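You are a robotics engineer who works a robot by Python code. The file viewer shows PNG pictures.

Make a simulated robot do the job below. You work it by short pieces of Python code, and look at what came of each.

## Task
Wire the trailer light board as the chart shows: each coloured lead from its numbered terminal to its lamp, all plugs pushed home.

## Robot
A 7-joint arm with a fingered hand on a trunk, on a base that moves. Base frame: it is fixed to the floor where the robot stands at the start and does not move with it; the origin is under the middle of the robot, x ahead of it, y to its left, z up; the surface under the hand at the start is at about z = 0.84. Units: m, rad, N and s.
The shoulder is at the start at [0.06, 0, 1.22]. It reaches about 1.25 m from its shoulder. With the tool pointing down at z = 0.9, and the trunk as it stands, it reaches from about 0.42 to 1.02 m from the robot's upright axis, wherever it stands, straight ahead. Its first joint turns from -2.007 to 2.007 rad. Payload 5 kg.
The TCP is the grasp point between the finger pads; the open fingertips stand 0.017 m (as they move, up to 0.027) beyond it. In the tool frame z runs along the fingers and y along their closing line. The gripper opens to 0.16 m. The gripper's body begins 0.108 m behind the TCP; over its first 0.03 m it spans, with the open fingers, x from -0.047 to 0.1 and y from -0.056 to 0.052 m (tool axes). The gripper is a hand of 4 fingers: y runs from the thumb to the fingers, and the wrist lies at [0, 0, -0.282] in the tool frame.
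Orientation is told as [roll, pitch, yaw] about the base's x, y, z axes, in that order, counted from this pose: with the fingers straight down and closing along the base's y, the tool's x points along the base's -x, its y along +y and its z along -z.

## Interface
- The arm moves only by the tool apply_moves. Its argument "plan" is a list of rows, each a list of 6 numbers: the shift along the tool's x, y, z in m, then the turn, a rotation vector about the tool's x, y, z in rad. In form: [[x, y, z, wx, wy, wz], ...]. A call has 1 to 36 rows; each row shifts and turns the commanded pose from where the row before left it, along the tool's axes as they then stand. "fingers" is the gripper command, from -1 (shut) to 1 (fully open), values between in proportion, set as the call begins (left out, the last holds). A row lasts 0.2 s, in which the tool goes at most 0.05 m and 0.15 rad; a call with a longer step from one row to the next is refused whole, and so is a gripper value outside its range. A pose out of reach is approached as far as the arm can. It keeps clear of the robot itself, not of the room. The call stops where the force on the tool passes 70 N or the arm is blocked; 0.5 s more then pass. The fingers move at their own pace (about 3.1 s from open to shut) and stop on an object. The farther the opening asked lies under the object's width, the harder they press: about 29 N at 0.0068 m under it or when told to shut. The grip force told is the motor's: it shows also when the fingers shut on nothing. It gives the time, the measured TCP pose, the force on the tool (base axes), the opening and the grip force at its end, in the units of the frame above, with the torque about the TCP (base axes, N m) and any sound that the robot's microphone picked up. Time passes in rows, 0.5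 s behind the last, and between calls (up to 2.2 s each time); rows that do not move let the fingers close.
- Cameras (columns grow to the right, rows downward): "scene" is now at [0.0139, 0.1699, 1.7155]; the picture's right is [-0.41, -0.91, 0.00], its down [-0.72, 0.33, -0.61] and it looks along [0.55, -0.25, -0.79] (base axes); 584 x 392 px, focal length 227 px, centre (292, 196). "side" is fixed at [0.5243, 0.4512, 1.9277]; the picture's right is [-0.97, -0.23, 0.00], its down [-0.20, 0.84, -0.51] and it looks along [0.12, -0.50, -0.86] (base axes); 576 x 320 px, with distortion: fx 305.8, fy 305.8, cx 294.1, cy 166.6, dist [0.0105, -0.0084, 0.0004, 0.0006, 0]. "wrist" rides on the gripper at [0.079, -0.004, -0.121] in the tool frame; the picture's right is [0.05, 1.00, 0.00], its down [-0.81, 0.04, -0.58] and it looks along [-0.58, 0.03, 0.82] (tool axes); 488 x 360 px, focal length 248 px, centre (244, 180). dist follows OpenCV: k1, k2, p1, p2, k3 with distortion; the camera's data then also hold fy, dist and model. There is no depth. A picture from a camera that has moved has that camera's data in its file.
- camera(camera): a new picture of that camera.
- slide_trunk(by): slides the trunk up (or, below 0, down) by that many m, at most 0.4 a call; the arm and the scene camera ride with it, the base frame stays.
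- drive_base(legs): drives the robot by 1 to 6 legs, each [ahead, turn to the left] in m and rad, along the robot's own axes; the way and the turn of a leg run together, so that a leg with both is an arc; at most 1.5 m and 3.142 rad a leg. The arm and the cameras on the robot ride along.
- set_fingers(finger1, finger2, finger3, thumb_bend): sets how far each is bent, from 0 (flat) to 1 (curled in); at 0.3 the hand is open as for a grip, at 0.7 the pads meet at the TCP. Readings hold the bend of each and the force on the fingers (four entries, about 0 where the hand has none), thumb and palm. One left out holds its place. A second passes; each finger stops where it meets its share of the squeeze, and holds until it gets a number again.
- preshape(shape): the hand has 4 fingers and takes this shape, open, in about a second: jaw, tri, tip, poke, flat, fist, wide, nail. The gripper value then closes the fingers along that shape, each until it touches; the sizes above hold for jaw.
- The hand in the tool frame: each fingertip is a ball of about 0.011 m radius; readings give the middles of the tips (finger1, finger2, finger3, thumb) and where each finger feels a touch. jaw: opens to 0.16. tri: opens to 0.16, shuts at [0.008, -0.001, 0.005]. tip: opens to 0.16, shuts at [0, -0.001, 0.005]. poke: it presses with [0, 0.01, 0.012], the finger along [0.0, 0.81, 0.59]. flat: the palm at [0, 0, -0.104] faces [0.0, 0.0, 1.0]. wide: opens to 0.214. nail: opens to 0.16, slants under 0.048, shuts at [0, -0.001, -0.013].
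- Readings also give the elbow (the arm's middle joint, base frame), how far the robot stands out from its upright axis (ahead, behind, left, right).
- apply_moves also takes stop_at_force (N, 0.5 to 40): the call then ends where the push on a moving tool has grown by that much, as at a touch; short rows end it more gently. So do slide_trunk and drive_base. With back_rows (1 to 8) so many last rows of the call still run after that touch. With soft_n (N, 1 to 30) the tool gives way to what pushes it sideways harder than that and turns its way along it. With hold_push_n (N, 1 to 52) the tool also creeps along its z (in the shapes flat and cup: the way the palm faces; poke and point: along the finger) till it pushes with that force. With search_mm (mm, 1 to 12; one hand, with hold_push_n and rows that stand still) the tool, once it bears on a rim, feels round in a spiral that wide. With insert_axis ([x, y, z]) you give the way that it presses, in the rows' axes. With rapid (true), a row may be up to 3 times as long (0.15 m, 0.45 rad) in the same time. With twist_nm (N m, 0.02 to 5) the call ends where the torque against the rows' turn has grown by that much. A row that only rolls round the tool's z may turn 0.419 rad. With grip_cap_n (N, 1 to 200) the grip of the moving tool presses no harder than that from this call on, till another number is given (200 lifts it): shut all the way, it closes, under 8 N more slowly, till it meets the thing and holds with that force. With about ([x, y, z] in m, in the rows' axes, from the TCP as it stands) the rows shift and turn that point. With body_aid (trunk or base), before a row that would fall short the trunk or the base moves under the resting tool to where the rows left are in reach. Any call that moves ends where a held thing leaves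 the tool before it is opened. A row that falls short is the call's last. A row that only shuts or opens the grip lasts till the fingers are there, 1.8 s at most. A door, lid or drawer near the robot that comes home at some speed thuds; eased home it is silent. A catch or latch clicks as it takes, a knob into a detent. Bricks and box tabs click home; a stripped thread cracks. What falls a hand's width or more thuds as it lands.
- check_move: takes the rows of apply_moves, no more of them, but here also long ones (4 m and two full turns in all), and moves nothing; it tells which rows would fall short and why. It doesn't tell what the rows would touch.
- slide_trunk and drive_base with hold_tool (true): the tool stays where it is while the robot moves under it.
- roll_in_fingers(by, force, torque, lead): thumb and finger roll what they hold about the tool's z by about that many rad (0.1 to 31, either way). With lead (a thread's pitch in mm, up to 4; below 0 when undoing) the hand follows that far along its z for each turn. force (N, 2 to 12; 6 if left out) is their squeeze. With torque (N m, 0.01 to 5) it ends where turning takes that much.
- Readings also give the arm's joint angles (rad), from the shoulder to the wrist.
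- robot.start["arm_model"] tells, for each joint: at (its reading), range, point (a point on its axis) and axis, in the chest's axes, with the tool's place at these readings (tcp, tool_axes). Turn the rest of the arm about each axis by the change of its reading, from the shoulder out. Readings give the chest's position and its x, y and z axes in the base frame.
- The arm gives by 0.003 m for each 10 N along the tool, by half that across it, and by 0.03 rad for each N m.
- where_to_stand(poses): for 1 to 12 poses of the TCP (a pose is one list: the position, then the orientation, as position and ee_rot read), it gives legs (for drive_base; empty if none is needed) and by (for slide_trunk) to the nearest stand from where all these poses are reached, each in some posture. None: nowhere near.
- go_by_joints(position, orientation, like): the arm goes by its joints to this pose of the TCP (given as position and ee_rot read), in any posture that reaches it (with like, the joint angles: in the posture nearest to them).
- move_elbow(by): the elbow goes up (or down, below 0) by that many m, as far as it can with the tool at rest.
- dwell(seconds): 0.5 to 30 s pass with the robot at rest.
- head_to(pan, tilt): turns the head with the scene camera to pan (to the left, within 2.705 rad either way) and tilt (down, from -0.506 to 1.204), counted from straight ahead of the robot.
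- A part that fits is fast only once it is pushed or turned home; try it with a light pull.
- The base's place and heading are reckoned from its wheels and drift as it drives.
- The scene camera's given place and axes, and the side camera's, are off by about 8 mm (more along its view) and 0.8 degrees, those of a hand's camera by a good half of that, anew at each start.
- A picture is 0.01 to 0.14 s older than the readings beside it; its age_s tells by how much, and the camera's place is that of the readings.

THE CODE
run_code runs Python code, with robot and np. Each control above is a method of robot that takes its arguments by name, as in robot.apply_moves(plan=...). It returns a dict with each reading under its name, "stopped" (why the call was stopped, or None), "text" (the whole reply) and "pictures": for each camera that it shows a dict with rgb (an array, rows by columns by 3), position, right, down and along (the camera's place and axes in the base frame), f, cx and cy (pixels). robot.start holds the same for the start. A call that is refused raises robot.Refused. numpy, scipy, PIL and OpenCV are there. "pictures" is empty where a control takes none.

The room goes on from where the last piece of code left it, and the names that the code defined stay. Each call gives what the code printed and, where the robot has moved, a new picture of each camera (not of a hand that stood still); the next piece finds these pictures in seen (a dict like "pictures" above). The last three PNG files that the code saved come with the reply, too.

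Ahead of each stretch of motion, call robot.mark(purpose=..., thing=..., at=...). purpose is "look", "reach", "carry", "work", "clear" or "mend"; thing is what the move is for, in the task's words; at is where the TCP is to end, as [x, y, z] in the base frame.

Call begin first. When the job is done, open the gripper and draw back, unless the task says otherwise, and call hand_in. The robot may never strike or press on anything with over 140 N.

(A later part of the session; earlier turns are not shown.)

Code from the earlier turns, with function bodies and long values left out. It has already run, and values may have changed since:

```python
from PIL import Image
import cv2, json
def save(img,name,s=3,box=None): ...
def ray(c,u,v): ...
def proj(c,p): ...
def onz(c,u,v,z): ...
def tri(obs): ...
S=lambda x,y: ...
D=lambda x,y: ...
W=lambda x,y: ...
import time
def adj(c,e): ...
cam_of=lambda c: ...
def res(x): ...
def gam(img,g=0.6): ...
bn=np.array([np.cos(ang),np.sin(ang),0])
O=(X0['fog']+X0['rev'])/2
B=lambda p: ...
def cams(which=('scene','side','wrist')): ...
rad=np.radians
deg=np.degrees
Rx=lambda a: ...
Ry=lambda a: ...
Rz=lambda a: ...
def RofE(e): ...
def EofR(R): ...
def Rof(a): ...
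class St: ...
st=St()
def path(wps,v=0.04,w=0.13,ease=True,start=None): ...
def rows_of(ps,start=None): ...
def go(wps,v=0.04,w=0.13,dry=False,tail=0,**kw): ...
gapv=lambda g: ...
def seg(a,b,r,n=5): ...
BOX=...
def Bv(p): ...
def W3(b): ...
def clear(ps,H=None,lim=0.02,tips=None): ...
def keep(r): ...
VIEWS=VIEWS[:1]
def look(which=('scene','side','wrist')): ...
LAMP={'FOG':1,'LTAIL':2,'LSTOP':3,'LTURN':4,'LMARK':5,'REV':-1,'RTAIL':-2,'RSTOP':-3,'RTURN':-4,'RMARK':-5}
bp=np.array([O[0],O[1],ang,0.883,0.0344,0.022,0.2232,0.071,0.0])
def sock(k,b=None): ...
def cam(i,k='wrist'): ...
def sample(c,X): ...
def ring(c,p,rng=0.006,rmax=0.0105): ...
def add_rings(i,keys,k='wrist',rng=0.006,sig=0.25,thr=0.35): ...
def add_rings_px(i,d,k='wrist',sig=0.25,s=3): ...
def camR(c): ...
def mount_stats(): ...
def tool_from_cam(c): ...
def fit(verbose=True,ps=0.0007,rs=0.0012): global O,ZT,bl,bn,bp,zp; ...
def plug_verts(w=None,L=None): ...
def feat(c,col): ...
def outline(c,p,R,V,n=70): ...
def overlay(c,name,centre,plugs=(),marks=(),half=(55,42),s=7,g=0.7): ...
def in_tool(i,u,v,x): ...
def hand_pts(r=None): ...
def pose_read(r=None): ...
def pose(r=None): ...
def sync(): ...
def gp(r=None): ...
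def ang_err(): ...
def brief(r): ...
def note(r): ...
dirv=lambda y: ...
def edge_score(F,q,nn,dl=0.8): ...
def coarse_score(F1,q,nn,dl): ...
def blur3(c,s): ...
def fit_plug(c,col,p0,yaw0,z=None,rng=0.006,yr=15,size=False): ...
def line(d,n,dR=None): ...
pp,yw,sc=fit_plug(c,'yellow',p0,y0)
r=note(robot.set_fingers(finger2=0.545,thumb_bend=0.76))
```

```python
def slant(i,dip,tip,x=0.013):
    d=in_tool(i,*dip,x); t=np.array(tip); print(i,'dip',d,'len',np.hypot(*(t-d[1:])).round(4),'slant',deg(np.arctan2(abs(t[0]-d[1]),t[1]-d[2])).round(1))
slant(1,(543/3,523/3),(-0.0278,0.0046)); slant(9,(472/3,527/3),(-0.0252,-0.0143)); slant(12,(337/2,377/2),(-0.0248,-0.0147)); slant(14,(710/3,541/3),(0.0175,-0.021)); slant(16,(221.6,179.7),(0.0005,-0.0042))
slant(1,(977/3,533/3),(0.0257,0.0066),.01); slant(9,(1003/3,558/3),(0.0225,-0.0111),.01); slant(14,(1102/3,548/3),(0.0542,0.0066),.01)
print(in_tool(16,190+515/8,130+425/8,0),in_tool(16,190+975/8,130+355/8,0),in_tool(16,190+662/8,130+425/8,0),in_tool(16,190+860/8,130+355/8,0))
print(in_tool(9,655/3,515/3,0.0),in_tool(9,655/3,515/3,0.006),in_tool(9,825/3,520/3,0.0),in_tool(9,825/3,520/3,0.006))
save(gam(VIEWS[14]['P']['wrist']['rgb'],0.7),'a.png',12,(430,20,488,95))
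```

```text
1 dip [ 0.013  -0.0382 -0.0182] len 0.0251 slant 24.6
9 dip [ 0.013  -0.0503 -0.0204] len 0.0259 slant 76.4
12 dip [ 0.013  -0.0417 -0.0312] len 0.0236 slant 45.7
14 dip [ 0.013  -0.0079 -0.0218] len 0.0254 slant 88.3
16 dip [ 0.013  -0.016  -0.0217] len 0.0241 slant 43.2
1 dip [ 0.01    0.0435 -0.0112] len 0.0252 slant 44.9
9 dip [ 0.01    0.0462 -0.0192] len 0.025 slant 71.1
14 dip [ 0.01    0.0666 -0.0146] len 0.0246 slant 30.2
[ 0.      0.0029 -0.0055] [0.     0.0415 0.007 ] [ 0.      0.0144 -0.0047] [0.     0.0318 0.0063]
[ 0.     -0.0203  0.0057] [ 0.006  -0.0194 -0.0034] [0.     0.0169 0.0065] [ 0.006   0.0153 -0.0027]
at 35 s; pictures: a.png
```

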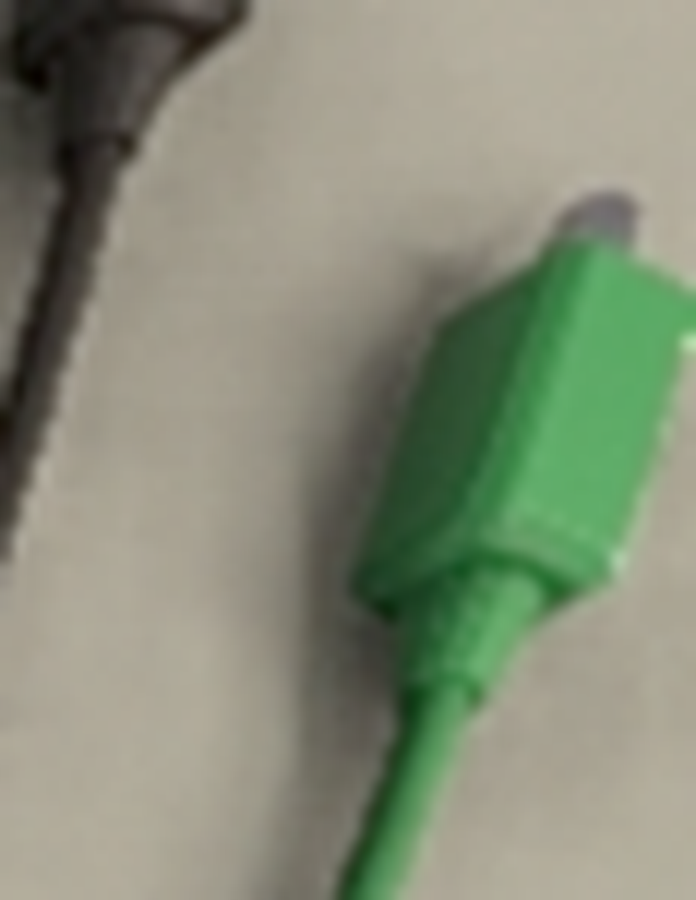

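```python
def hand_pts(r=None):
    t=np.array((r or st.r)['fingertips']); H={}
    for i,n in enumerate(['f1','f2','f3']):
        x=t[i][0]; base=np.array([x,0.04,-0.105])
        if t[i][1]>0.075: H[n]=seg(t[i],base,0.011,10)
        else:
            dip=t[i]+[0,.015,-.02]; pip=np.array([x,0.047+0.4*t[i][1],-.052]); H[n]=seg(t[i],dip,.0105,4)+seg(dip,pip,.011)+seg(pip,base,.012)
    if t[3][1]>-0.008: dip=np.array([0,t[3][1]-0.02,-0.022]); mcp=np.array([0,-0.043,-0.042])
    else: dip=t[3]+[0,-.011,-.023]; mcp=np.array([0,min(-0.045+0.5*t[3][1],dip[1]+.02),-.054])
    H['th']=seg(t[3],dip,0.012,4); H['th2']=seg(dip,mcp,0.0135)+seg(mcp,[0,-.04,-.11],0.016)
    H['palm']=[np.r_[x,y,z,0.025] for x in(-.025,.025) for y in(-.032,.03) for z in(-.125,-.15)]
    H['cam']=[np.r_[0.089,-0.004,-0.131,0.019],np.r_[0.06,-0.004,-0.135,0.01]]
    H['wrist']=seg([0,0,-.17],[0,0,-.22],0.04,3)+[np.r_[0,0,-.282,0.07]]
    return {k:np.array(v) for k,v in H.items()}
ZT=0.8395; BOX['table']=([-.462,-.652,.79],[.2,.652,ZT])
r=robot.set_fingers(finger2=0.535,thumb_bend=0.775); st.r=r; print(r['fingertips'])
LEAN=22; TILT=44
Tc=np.array([0,0.0042,-0.0066]); u=np.array([0,np.cos(rad(LEAN)),np.sin(rad(LEAN))])
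st.G=Tc+u*(0.012+0.00675+0.001); print(st.G)
c=cam(9); pp,yw,sc=fit_plug(c,'yellow',pp,yw); print(pp,yw)
g=pp-0.0055*dirv(yw); g[2]=ZT+0.013+0.016; a=[yw-180,-TILT,0,LEAN]
wps=[(g,a)]; clear(path(wps,0.02,0.08)); go(wps,dry=True)
r=go(wps,v=0.02,w=0.08); print(r['fingertips'])
c=cam(st.i); pp2,yw2,sc=fit_plug(c,'yellow',pp,yw,rng=0.002); print(pp2,yw2,sc)
overlay(c,'a.png',gp(),[(pp2,Rz(rad(yw2)))],[gp(),pose()[0]+pose()[1]@Tc],half=(75,45));
```

```text
[[0.03, 0.126, -0.016], [0.0004, 0.0437, 0.006], [-0.0302, 0.1233, -0.0132], [-0.0002, 0.0011, -0.0029]]
[0.     0.0225 0.0008]
[ 0.696  -0.0267  0.8468] -60.05873153182352
clearance 6 rows: {'th-table': (0.0136, 5), 'palm-lampsL': (-0.0033, 5), 'cam-lampsL': (-0.0013, 5), 'th2-lampsL': (0.0148, 5), 'th2-table': (0.0195, 5), 'wrist-lampsL': (0.0185, 5)}
5 every row is in reach
fingertips at the last pose, as now bent (base frame): [[0.607, -0.053, 0.928], [0.673, -0.031, 0.871], [0.588, -0.017, 0.884], [0.713, -0.014, 0.865]]
[17] t 37.5 stop None | G [ 0.6938 -0.0235  0.8683] B [-0.0918  0.1597  0.8683] angerr [-0.03  0.08  0.35] read-cam [-0.5  1.6 -0.8] F [0.1, 0.4, 0.5] M [0.04, 0.02, 0.01] gap 0.1138 gf 0.0 ff [0.0, 0.0, 0.0, 0.1, 0.1, 0.0]
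    q [-1.031, 1.499, -1.148, 1.688, 0.593, 0.824, 2.697] elb [0.3499, 0.4062, 1.2388]
[[0.03, 0.126, -0.016], [0.0004, 0.0447, 0.0058], [-0.0302, 0.1233, -0.0132], [-0.0002, 0.0011, -0.0029]]
[ 0.696  -0.0272  0.8468] -61.80394820753194 9.071775216396558
crop 209 133 x 7
at 37 s; pictures: scene, wrist, side, a.png
```

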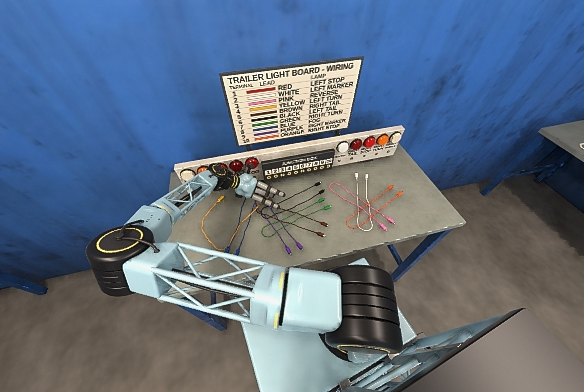

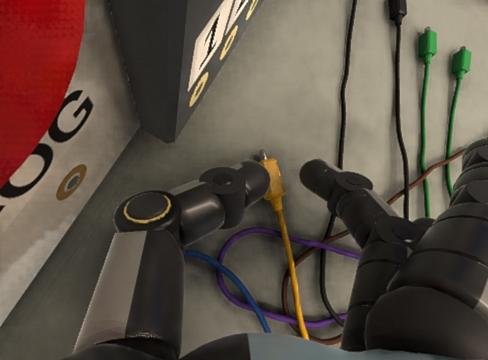

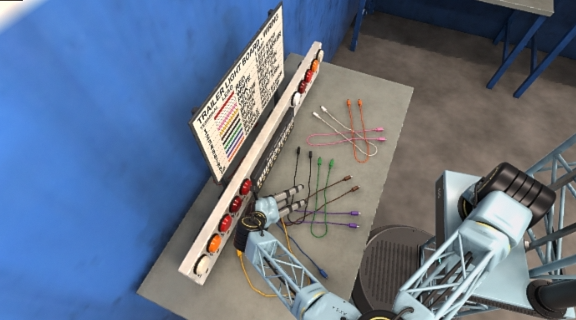

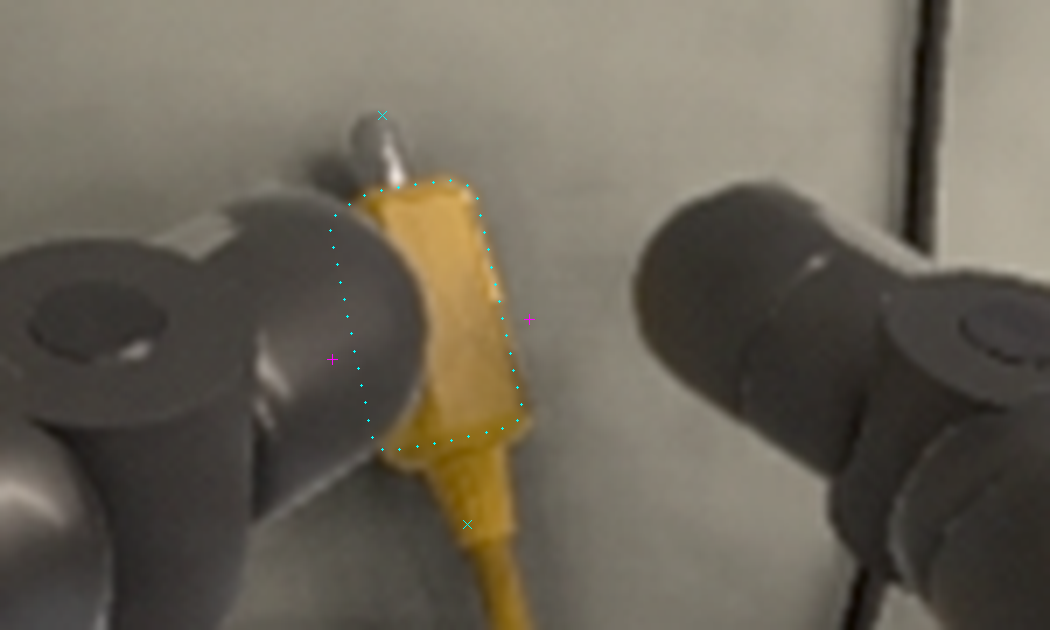

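```python
def draw_lines(c,lines,name,box,s,g=0.7):
    x0,y0,x1,y1=box; im=np.array(Image.fromarray(gam(c['rgb'][y0:y1,x0:x1],g)).resize(((x1-x0)*s,(y1-y0)*s),Image.LANCZOS))
    for L in lines:
        L=np.array(L); ok=((L-c['position'])@c['along'])>0.02
        if ok.sum()<2: continue
        q=((proj(c,L[ok])-[x0,y0])*s).round().astype(np.int32); cv2.polylines(im,[q],False,(0,255,255),1)
    Image.fromarray(im).save(name)
def circ(l,z,n,r): return [W3([n,l+r*np.cos(t),z+r*np.sin(t)]) for t in np.linspace(0,2*np.pi,40)]
for nm,(a,b) in dict(FOG=((868,282),(520,880)),LTAIL=((712,307),(422,1052))).items():
    p,e=tri([(cam(0,'scene'),165+a[0]/10,135+a[1]/10),(cam(0,'side'),195+b[0]/10,100+b[1]/10)]); print(nm,B(p),e)
def on_n(c,u,v,n):
    o,d=ray(c,u,v); return B(o+d*(n-(o-O)@bn)/(d@bn))
print('box corner',on_n(cam(9),455/3,362/3,-bp[5]),on_n(cam(0),488-(240+620/6),360-(180+160/6),-bp[5]),'board bottom',on_n(cam(9),200/3,530/3,0),on_n(cam(1),10/3,665/3,0))
print('board top',on_n(cam(0),488-700/3,360-485/3,0),on_n(cam(0,'scene'),165+10,135+33.5,0))
LZ=0.985
L=[circ(B(sock(k))[1],LZ,n,r) for k in LAMP for n,r in((0,.033),(-0.022,.025))]
draw_lines(cam(0),L,'a.png',(0,95,170,190),8)
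draw_lines(cam(17),L,'b.png',(0,0,200,260),3)
```

```text
FOG [-0.0151  0.2217  0.9954] [[-0.2, 0.2], [-0.0, -0.3]]
LTAIL [-0.0152  0.2911  0.9971] [[-0.2, 0.2], [-0.0, -0.4]]
box corner [-0.0217  0.1766  0.8707] [-0.0217 -0.1765  0.987 ] board bottom [-0.      0.242   0.8585] [-0.      0.5398  0.864 ]
board top [-0.      0.0028  1.0233] [0.     0.5382 1.0291]
at 37 s; pictures: a.png, b.png
```

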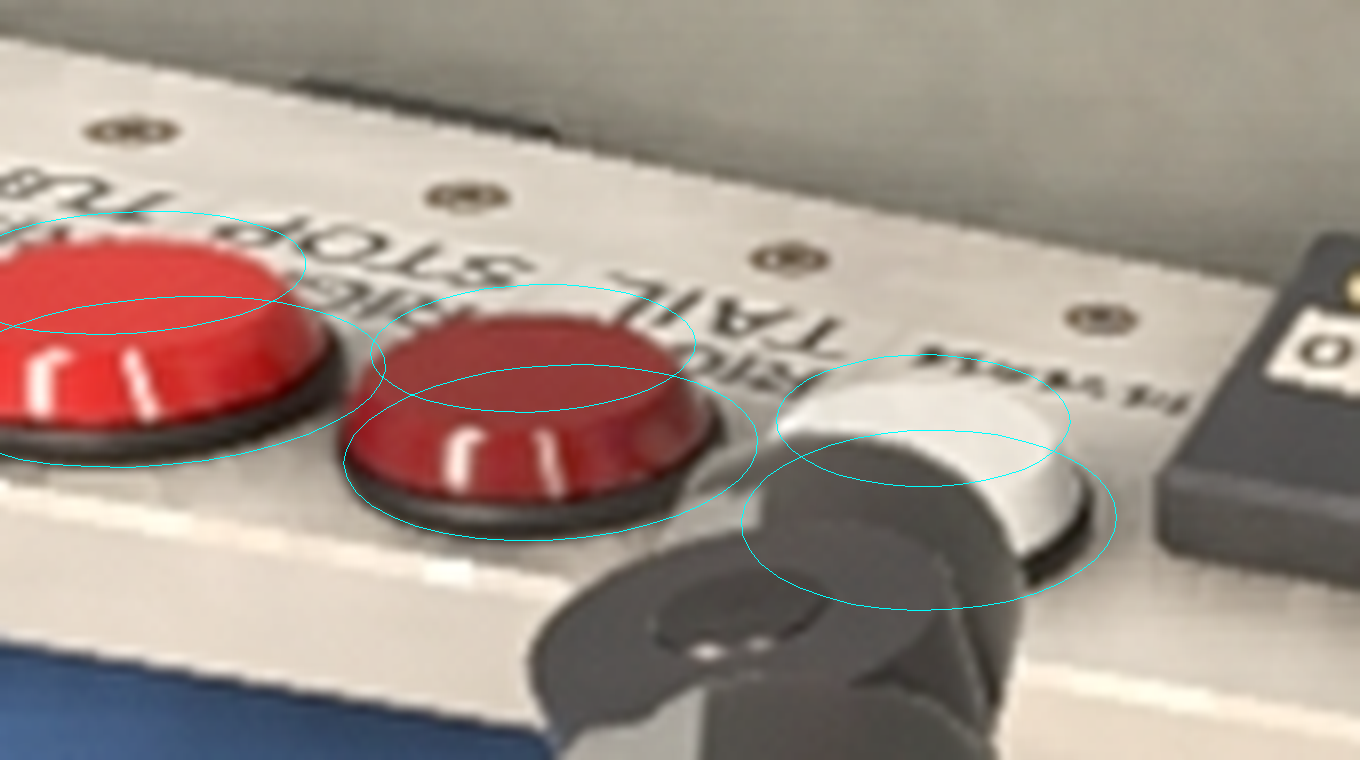

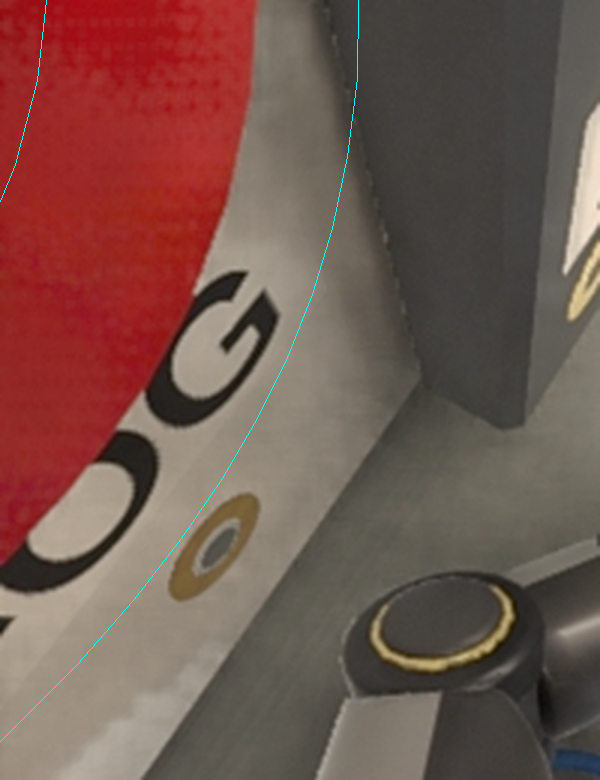

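```python
BOX.update(board=([0,-.545,.859],[.032,.545,1.028]),jbox=([-.022,-.177,.87],[0,.177,.988]),lampsL=([-.021,.19,.963],[0,.532,1.024]),lampsR=([-.021,-.532,.963],[0,-.19,1.024]))
r=note(robot.set_fingers(finger2=0.525,thumb_bend=0.81)); print(r['bend'],r['fingertips'])
overlay(cam(st.i),'a.png',gp(),[],[gp()],half=(75,45));
```

```text
[18] t 38.4 stop None | G [ 0.6938 -0.0239  0.8684] B [-0.0917  0.1593  0.8684] angerr [0.   0.08 0.38] read-cam [-0.5  1.6 -0.7] F [-0.7, 0.5, 0.1] M [0.0, 0.03, 0.0] gap 0.1063 gf 0.0 ff [0.1, 0.0, 0.1, 0.1, 0.0, 0.0]
    q [-1.031, 1.497, -1.148, 1.689, 0.593, 0.822, 2.695] elb [0.3499, 0.4062, 1.2388]
    ['mean force: [0.26, 0.06, -0.06]']
[0.01, 0.52, 0.02, 0.81] [[0.03, 0.126, -0.016], [-0.0003, 0.046, 0.0061], [-0.0302, 0.1233, -0.0132], [0.0003, 0.0075, -0.008]]
crop 209 133 x 7
at 38 s; pictures: scene, wrist, side, a.png
```

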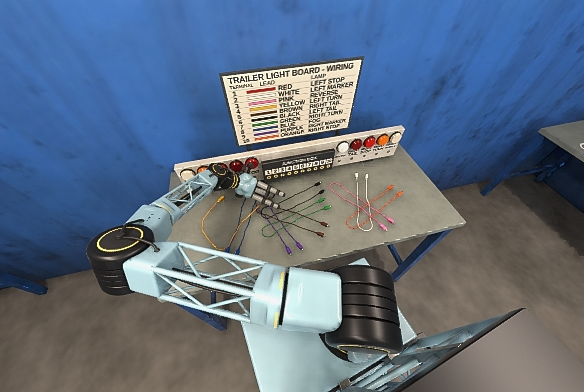

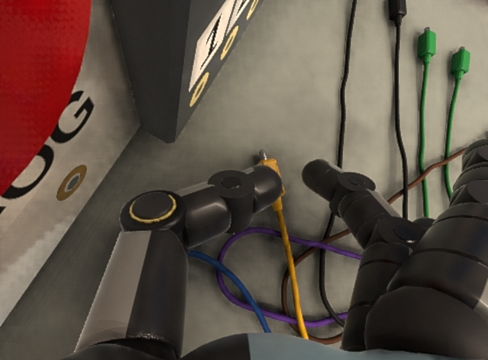

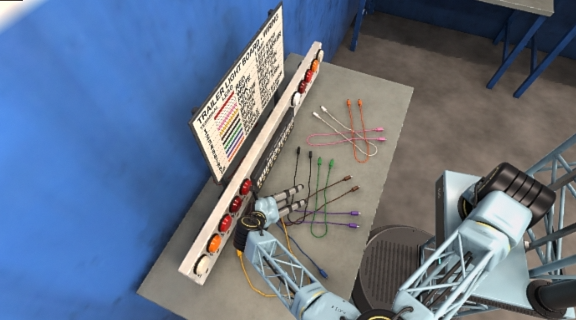

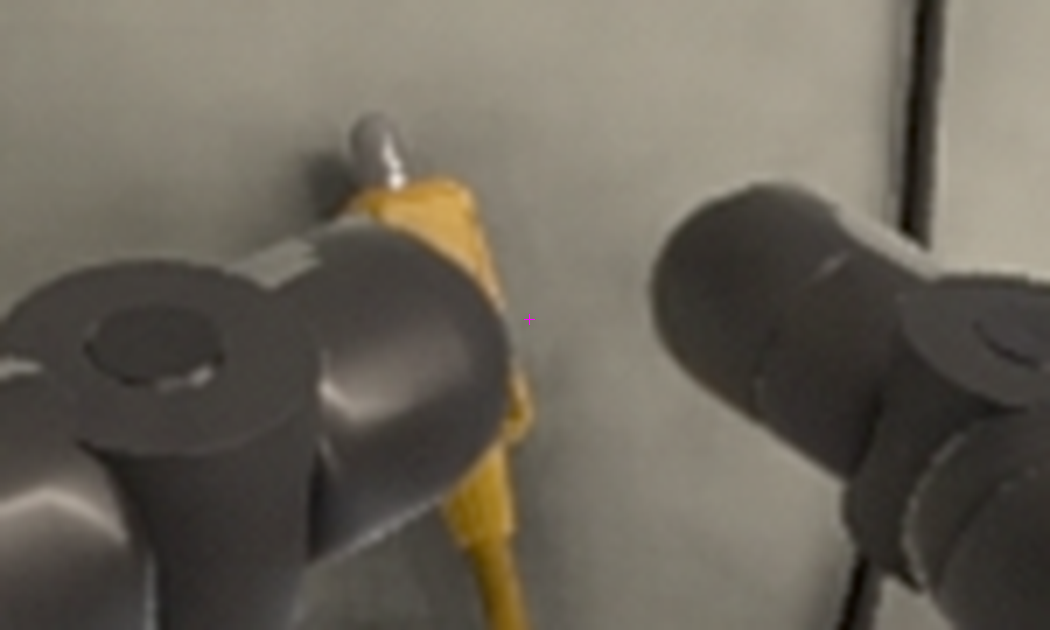

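```python
tc=in_tool(st.i,209+367/7,133+368/7,0); fc=in_tool(st.i,209+765/7,133+292/7,0); print(tc,fc)
LEAN=23; u=np.array([0,np.cos(rad(LEAN)),np.sin(rad(LEAN))])
Tc=np.array([0,0.0082,-0.008]); st.G=Tc+u*(0.012+0.00675+0.002); print(st.G)
g=pp-0.0055*dirv(yw); a=[yw-180,-TILT,0,LEAN]
wps=[(np.r_[g[:2],ZT+0.027],a),(np.r_[g[:2],ZT+0.019],a)]
ps=path(wps,0.005,0.05); ps+=[(ps[-1][0]-[0,0,0.001*k],ps[-1][1]) for k in range(1,8)]
clear(ps,lim=0.012)
r=robot.apply_moves(plan=rows_of(ps),stop_at_force=4); st.a=np.array(a); note(r); print(r['fingertips'])
overlay(cam(st.i),'a.png',gp(),[(pp,Rz(rad(yw)))],[gp()],half=(75,45));
```

```text
[ 0.      0.0072 -0.0078] [0.     0.0458 0.007 ]
[0.     0.0273 0.0001]
clearance 12 rows: {'palm-lampsL': (-0.0007, 2), 'cam-lampsL': (-0.0017, 3), 'th-table': (0.0, 11), 'wrist-lampsL': (0.0084, 11), 'f2-table': (0.0026, 11), 'th2-table': (0.002, 11)}
[19] t 41.3 stop stopped in row 12: the force on the tool changed by as much as was asked; the commanded pose now lies on the row's line, as far along as the tool got | G [ 0.692  -0.0204  0.8557] B [-0.0941  0.1624  0.8557] angerr [-0.25 -0.19 -0.2 ] read-cam [-0.1  0.4 -1.4] F [-2.4, 1.0, 7.7] M [-0.03, 0.1, -0.04] gap 0.1072 gf 4.2 ff [0.1, 0.0, 0.0, 0.1, 7.8, 0.1]
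    q [-1.018, 1.531, -1.145, 1.642, 0.592, 0.862, 2.733] elb [0.3557, 0.4028, 1.2214]
    ['touch: [-, -, -, [-0.0073, 0.0107, 0.0082]]', "stopped in row 12: the force on the tool changed by as much as was asked; the commanded pose now lies on the row's line, as far along as the tool got"]
[[0.03, 0.126, -0.016], [-0.0003, 0.046, 0.0061], [-0.0302, 0.1233, -0.0132], [0.0005, 0.008, -0.0067]]
crop 217 134 x 7
at 41 s; pictures: scene, wrist, side, a.png
```

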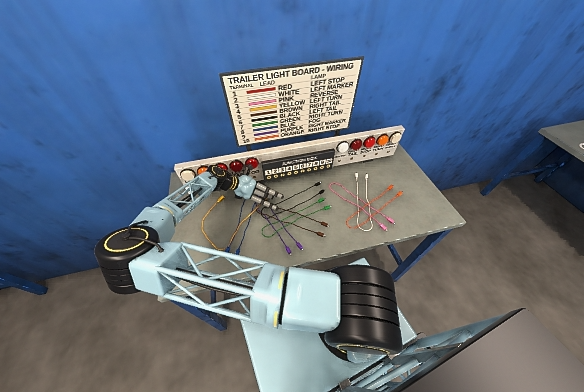

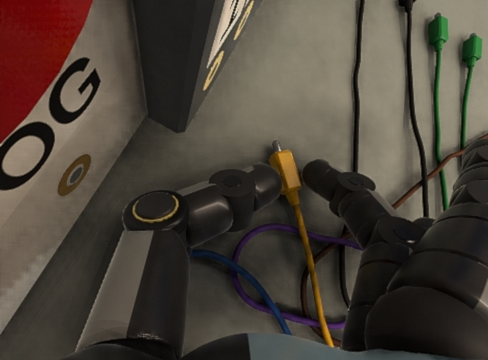

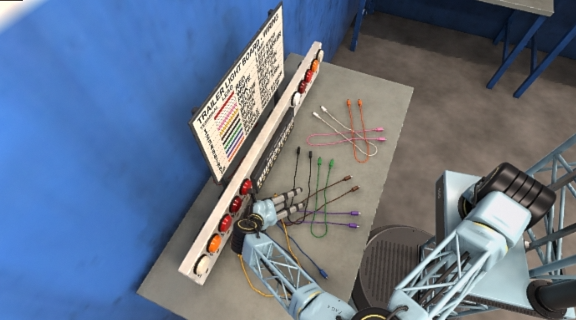

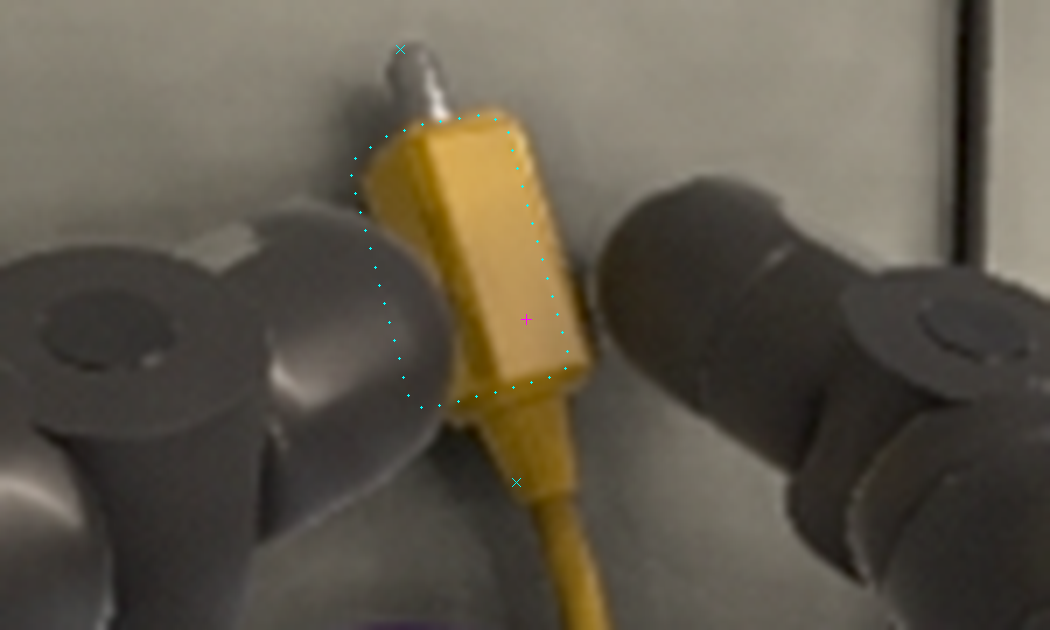

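```python
a=st.a.copy(); a[2]=-2.5*-1 if False else -2.5
p,R=pose(); Rn=Rof(a); print('finger dz',(Rn@(np.array([0,.046,.006])-Tc))[2]-(R@(np.array([0,.046,.006])-Tc))[2])
g=gp()+[0,0,-0.0008+0.0008]
r=go([(g,a)])
r=note(robot.set_fingers(finger2=0.72,thumb_bend=0.92)); print(r['bend'],r['fingertips'])
overlay(cam(st.i),'a.png',gp(),[],[gp()],half=(75,45));
```

```text
finger dz -0.0017224494626693699
[20] t 42.0 stop None | G [ 0.6934 -0.0207  0.856 ] B [-0.0927  0.1623  0.856 ] angerr [ 0.22 -0.1   0.24] read-cam [0.1 0.8 0.8] F [2.0, -1.0, 8.0] M [-0.03, 0.07, 0.02] gap 0.109 gf 3.7 ff [0.1, 0.0, 0.0, 0.0, 7.6, 0.0]
    q [-1.023, 1.51, -1.138, 1.674, 0.616, 0.813, 2.723] elb [0.3535, 0.4058, 1.2354]
    ['touch: [-, -, -, [-0.0065, 0.0073, 0.0087]]']
[21] t 43.3 stop None | G [ 0.6925 -0.0186  0.8561] B [-0.094   0.1643  0.8561] angerr [0.09 0.12 0.28] read-cam [-0.6  0.6 -0.8] F [0.8, 0.8, 4.5] M [-0.11, 0.21, 0.02] gap 0.0979 gf 7.1 ff [0.0, 9.6, 0.1, 0.0, 4.6, 0.1]
    q [-1.023, 1.511, -1.138, 1.67, 0.614, 0.819, 2.723] elb [0.3541, 0.4039, 1.2345]
    ['mean force: [1.05, 0.36, 5.34]', 'touch: [-, [-0.0044, 0.0388, 0.0132], -, [-0.0027, 0.0248, -0.0038]]']
[0.01, 0.54, 0.02, 0.88] [[0.03, 0.126, -0.016], [0.0, 0.0412, 0.0083], [-0.0302, 0.1233, -0.0132], [0.0002, 0.0164, -0.0166]]
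crop 217 134 x 7
at 43 s; pictures: scene, wrist, side, a.png
```

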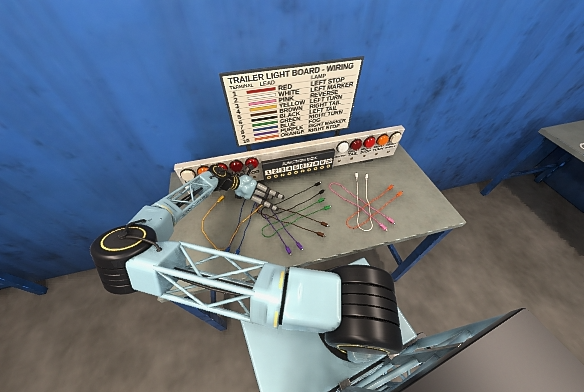

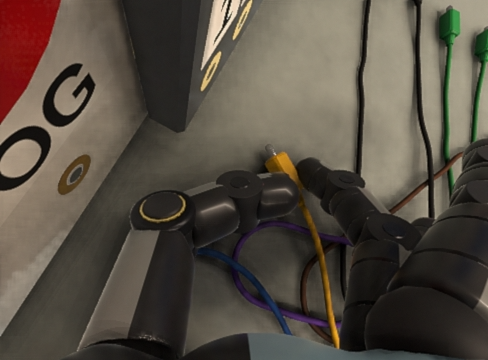

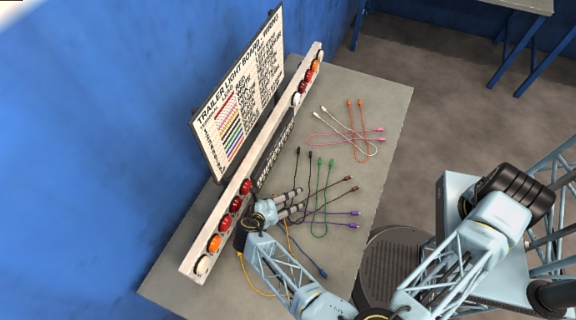

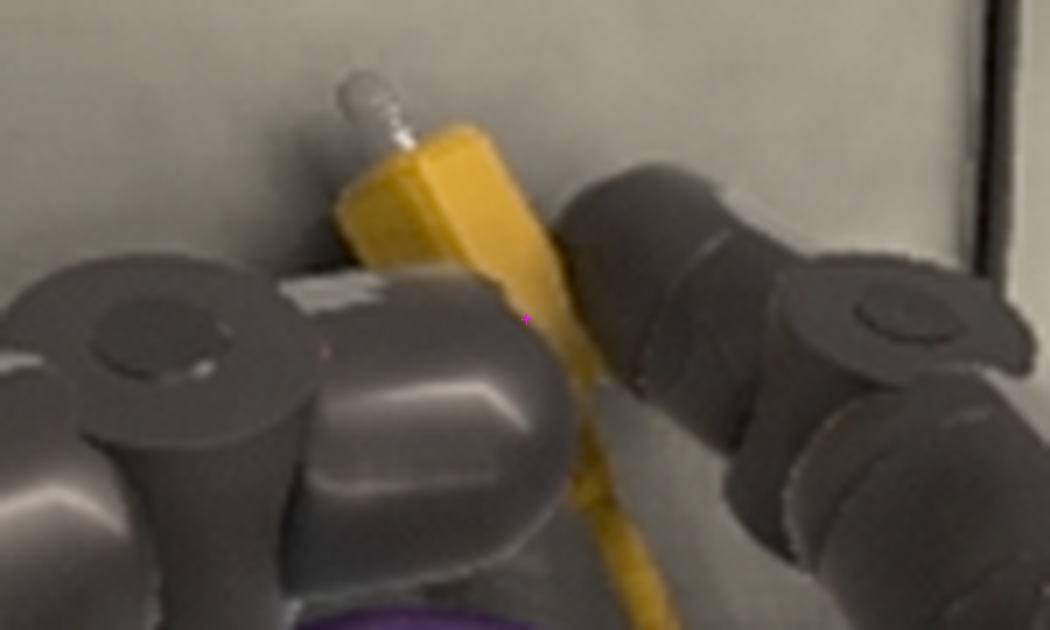

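```python
r=robot.set_fingers(finger2=0.52,thumb_bend=0.80); st.r=r
a=st.a.copy(); a[0]+=12; a[1]=-52; a[2]=-2; a[3]=22
g=gp()+[0,0,0.022]
wps=[(gp()+[0,0,0.012],st.a),(g,a)]
def safe(ps,lim=0.004,ignore=(),H=None):
    H=H or hand_pts(); bad={}
    for i,(p,R) in enumerate(ps):
        for n,h in H.items():
            b=Bv(p+h[:,:3]@R.T)
            for k,(lo,hi) in BOX.items():
                q=np.maximum(np.array(lo)-b,b-np.array(hi))
                d=(np.linalg.norm(np.maximum(q,0),axis=1)+np.minimum(q.max(1),0)-h[:,3]).min()
                key=f'{n}-{k}'
                if d<lim and key not in ignore and d<bad.get(key,(9,))[0]: bad[key]=(round(float(d),4),i)
    return bad
print(safe(path(wps,0.012,0.08),0.012))
r=go(wps,v=0.012,w=0.08); print(r['bend'],r['fingertips'])
c=cam(st.i); pp2,yw2,sc=fit_plug(c,'yellow',pp,yw+12,z=0.8475,rng=0.006); print(pp2,yw2,sc)
overlay(c,'a.png',gp(),[(pp2,Rz(rad(yw2)))],[gp()],half=(75,45));
```

```text
{'f2-table': (0.0096, 0), 'th-table': (0.0069, 0), 'palm-lampsL': (0.0017, 1), 'cam-lampsL': (0.0044, 1)}
[22] t 46.3 stop None | G [ 0.6932 -0.0215  0.8755] B [-0.0928  0.1616  0.8755] angerr [ 0.09  0.05 -0.16] read-cam [-0.5  1.  -0.1] F [0.1, -0.2, -0.5] M [0.03, -0.01, 0.03] gap 0.1081 gf 0.1 ff [0.0, 0.0, 0.0, 0.1, 0.0, 0.0]
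    q [-1.154, 1.536, -1.157, 1.82, 0.607, 0.576, 2.676] elb [0.2995, 0.4395, 1.2227]
[0.01, 0.52, 0.02, 0.8] [[0.03, 0.126, -0.016], [0.0006, 0.0474, 0.0064], [-0.0302, 0.1233, -0.0132], [-0.0004, 0.0074, -0.0075]]
[ 0.6968 -0.0247  0.8475] -54.89918866821535 7.4800503426089575
crop 217 134 x 7
at 46 s; pictures: scene, wrist, side, a.png
```

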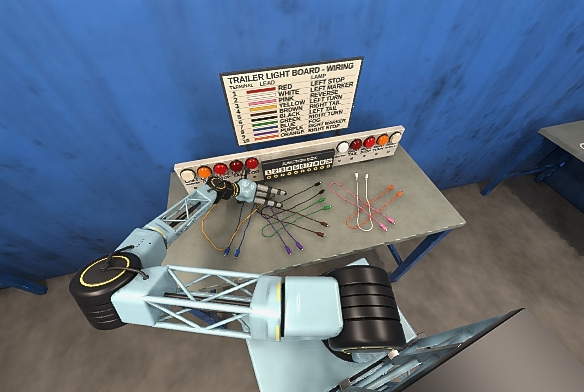

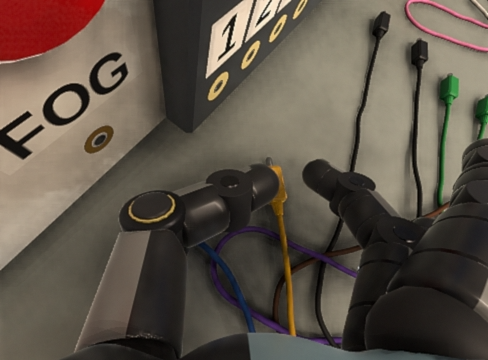

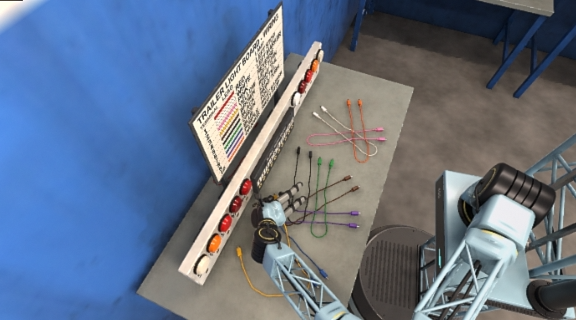

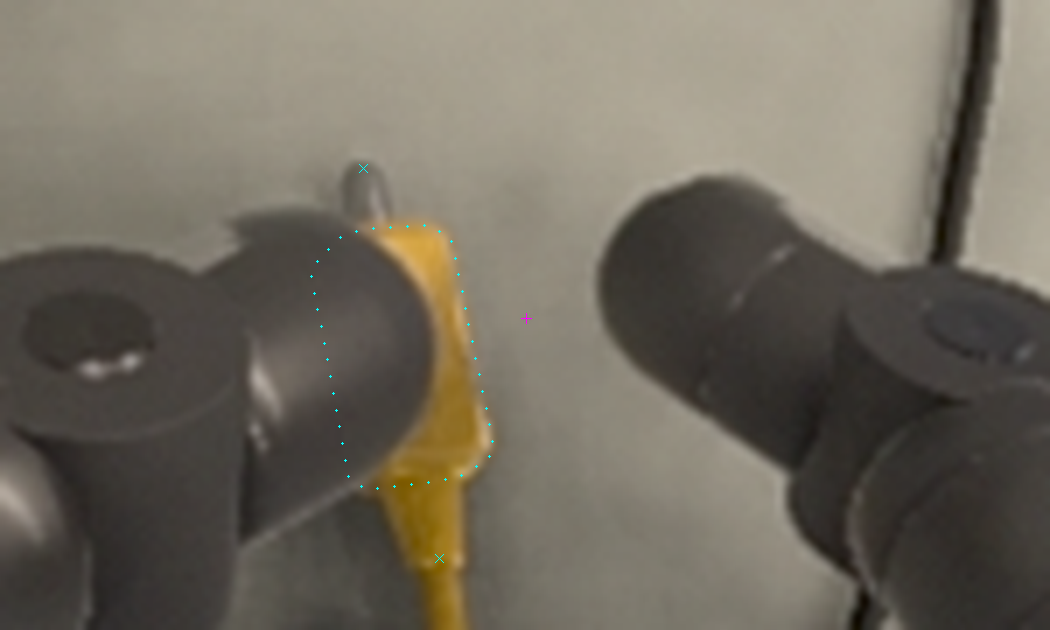

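```python
pp,yw=pp2,yw2
LEAN=22.5; u=np.array([0,np.cos(rad(LEAN)),np.sin(rad(LEAN))])
Tc=np.array([0,0.0068,-0.0073]); st.G=Tc+u*(0.012+0.00675+0.0022); print(st.G)
g=pp-0.004*dirv(yw); a=[yw-180,-53,-2,LEAN]
wps=[(np.r_[g[:2],0.867],a),(np.r_[g[:2],0.859],a)]
ps=path(wps,0.006,0.06); ps+=[(ps[-1][0]-[0,0,0.0008*k],ps[-1][1]) for k in range(1,10)]
print(safe(ps,0.008))
r=robot.apply_moves(plan=rows_of(ps),stop_at_force=2.5); st.a=np.array(a); note(r); print(r['fingertips'])
overlay(cam(st.i),'a.png',gp(),[(pp,Rz(rad(yw)))],[gp()],half=(75,45));
```

```text
[0.     0.0262 0.0007]
{'th-table': (0.0009, 14), 'f2-table': (0.0033, 14), 'f3-table': (0.0043, 14), 'th2-table': (0.0041, 14)}
[23] t 50.0 stop stopped in row 15: the force on the tool changed by as much as was asked; the commanded pose now lies on the row's line, as far along as the tool got | G [ 0.6954 -0.0209  0.8552] B [-0.0907  0.1625  0.8552] angerr [ 0.28 -0.05  0.1 ] read-cam [-0.9  1.4 -0.9] F [-1.8, 0.6, 6.4] M [-0.04, 0.08, -0.03] gap 0.1093 gf 2.5 ff [0.0, 0.0, 0.0, 0.1, 5.8, 0.0]
    q [-1.134, 1.649, -1.213, 1.717, 0.679, 0.747, 2.74] elb [0.3072, 0.4306, 1.1717]
    ['touch: [-, -, -, [-0.0072, 0.0086, 0.0094]]', "stopped in row 15: the force on the tool changed by as much as was asked; the commanded pose now lies on the row's line, as far along as the tool got"]
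[[0.03, 0.126, -0.016], [0.0006, 0.0474, 0.0064], [-0.0302, 0.1233, -0.0132], [0.0001, 0.0061, -0.0055]]
crop 215 133 x 7
at 50 s; pictures: scene, wrist, side, a.png
```

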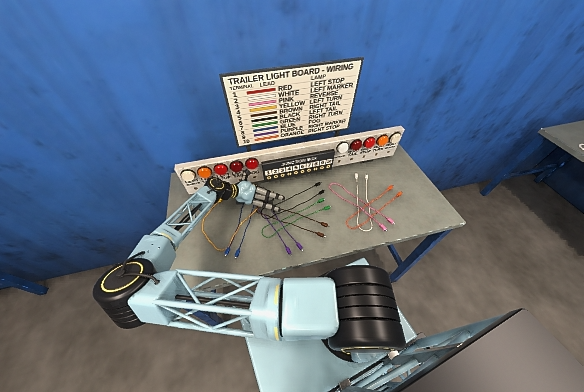

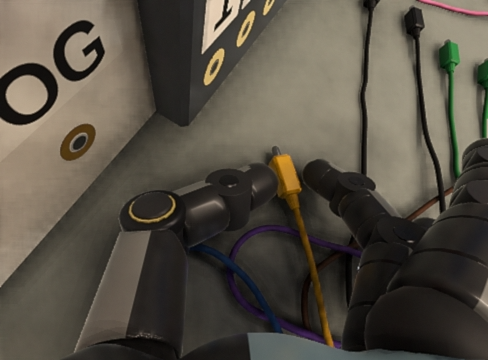

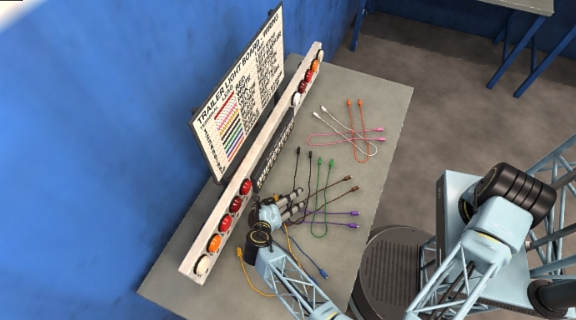

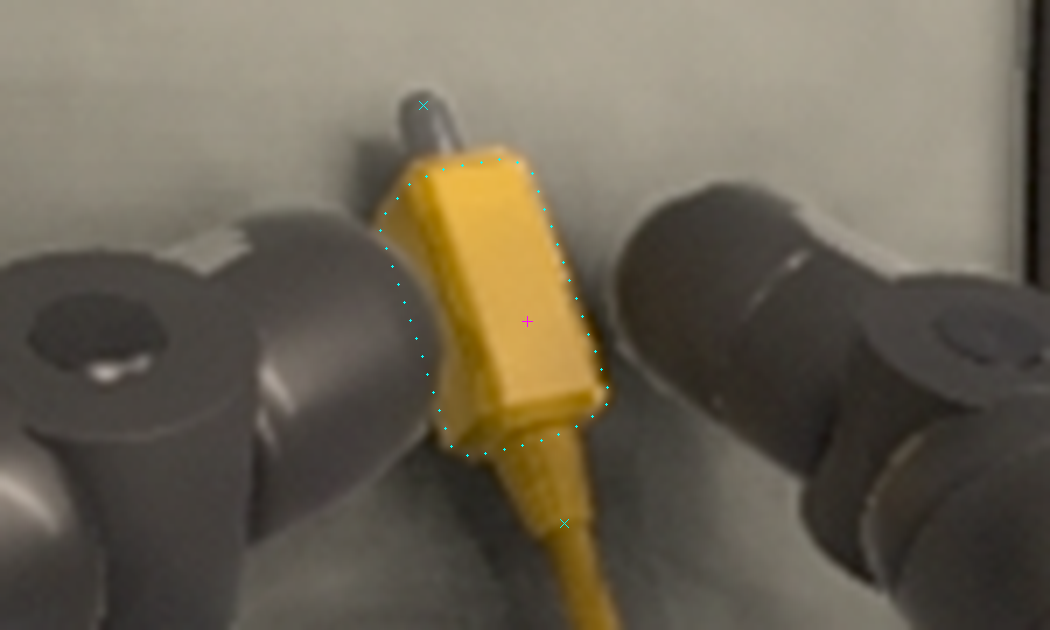

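```python
r=note(robot.set_fingers(finger2=0.75)); print(r['bend'],r['fingertips'])
overlay(cam(st.i),'a.png',gp(),[],[gp()],half=(75,45));
```

```text
[24] t 51.3 stop None | G [ 0.6956 -0.0196  0.8543] B [-0.0908  0.1639  0.8543] angerr [ 0.18 -0.08  0.19] read-cam [-1.3  0.6  0.1] F [-1.8, 2.0, 5.6] M [-0.02, 0.06, -0.04] gap 0.1089 gf 9.6 ff [0.0, 6.9, 0.1, 0.1, 13.0, 0.0]
    q [-1.134, 1.649, -1.215, 1.717, 0.679, 0.749, 2.74] elb [0.3072, 0.4306, 1.1717]
    ['mean force: [-0.73, 0.19, 4.78]', 'touch: [-, [-0.0005, 0.028, 0.0032], -, [-0.0035, 0.0122, 0.0041]]']
[0.01, 0.58, 0.02, 0.77] [[0.03, 0.126, -0.016], [-0.0002, 0.0361, 0.0066], [-0.0302, 0.1233, -0.0132], [0.0006, 0.0069, -0.0053]]
crop 215 133 x 7
at 51 s; pictures: scene, wrist, side, a.png
```

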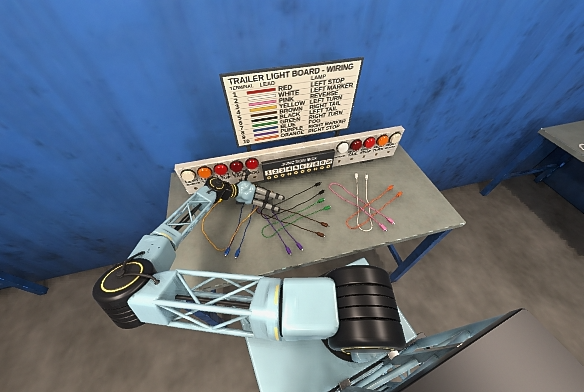

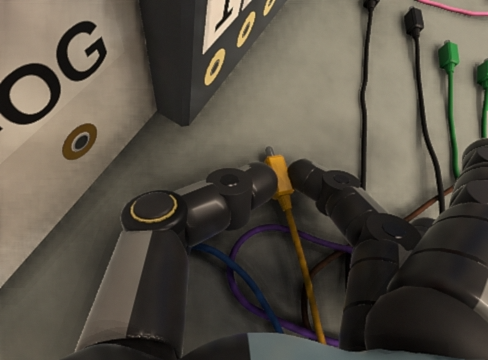

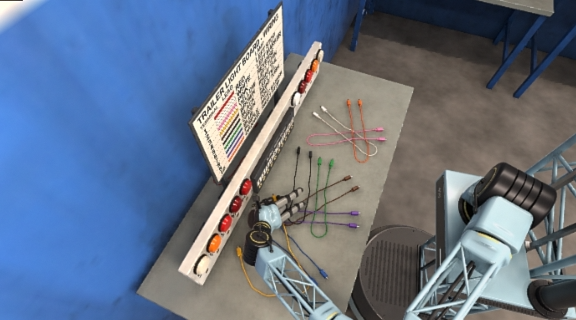

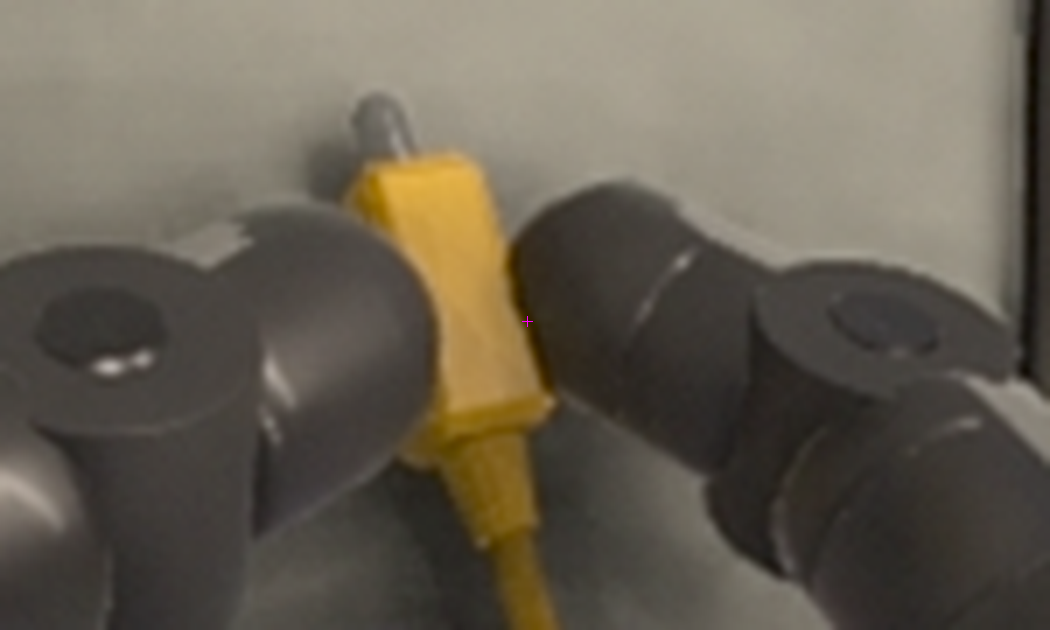

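```python
robot.mark(purpose="carry",thing="yellow lead's plug to terminal 4",at=list(map(float,sock(4)-0.02*bn)))
a=st.a.copy(); a[0]+=10
wps=[(gp()+[0,0,0.015],st.a),(W3([-0.092,0.145,0.895]),a)]
print(safe(path(wps,0.015,0.08),0.006))
r=go(wps,v=0.015,w=0.08); print(r['bend'],r['fingertips'])
overlay(cam(st.i),'a.png',gp(),[],[gp()],half=(75,45));
```

```text
{}
[25] t 52.8 stop None | G [ 0.6908 -0.0396  0.8942] B [-0.0921  0.1433  0.8942] angerr [ 0.03  0.08 -0.48] read-cam [-0.   1.9 -2.4] F [-0.2, 0.2, -0.1] M [-0.01, -0.01, -0.01] gap 0.1077 gf 6.8 ff [0.0, 7.1, 0.1, 0.0, 7.2, 0.0]
    q [-1.171, 1.546, -1.187, 1.881, 0.686, 0.517, 2.564] elb [0.2912, 0.4451, 1.2205]
    ['touch: [-, [0.0003, 0.0285, 0.0016], -, [-0.0003, 0.0158, -0.0036]]']
[0.01, 0.58, 0.02, 0.8] [[0.03, 0.126, -0.016], [0.0003, 0.0348, 0.0062], [-0.0302, 0.1233, -0.0132], [-0.001, 0.0073, -0.0072]]
crop 215 133 x 7
at 53 s; pictures: scene, wrist, side, a.png
```

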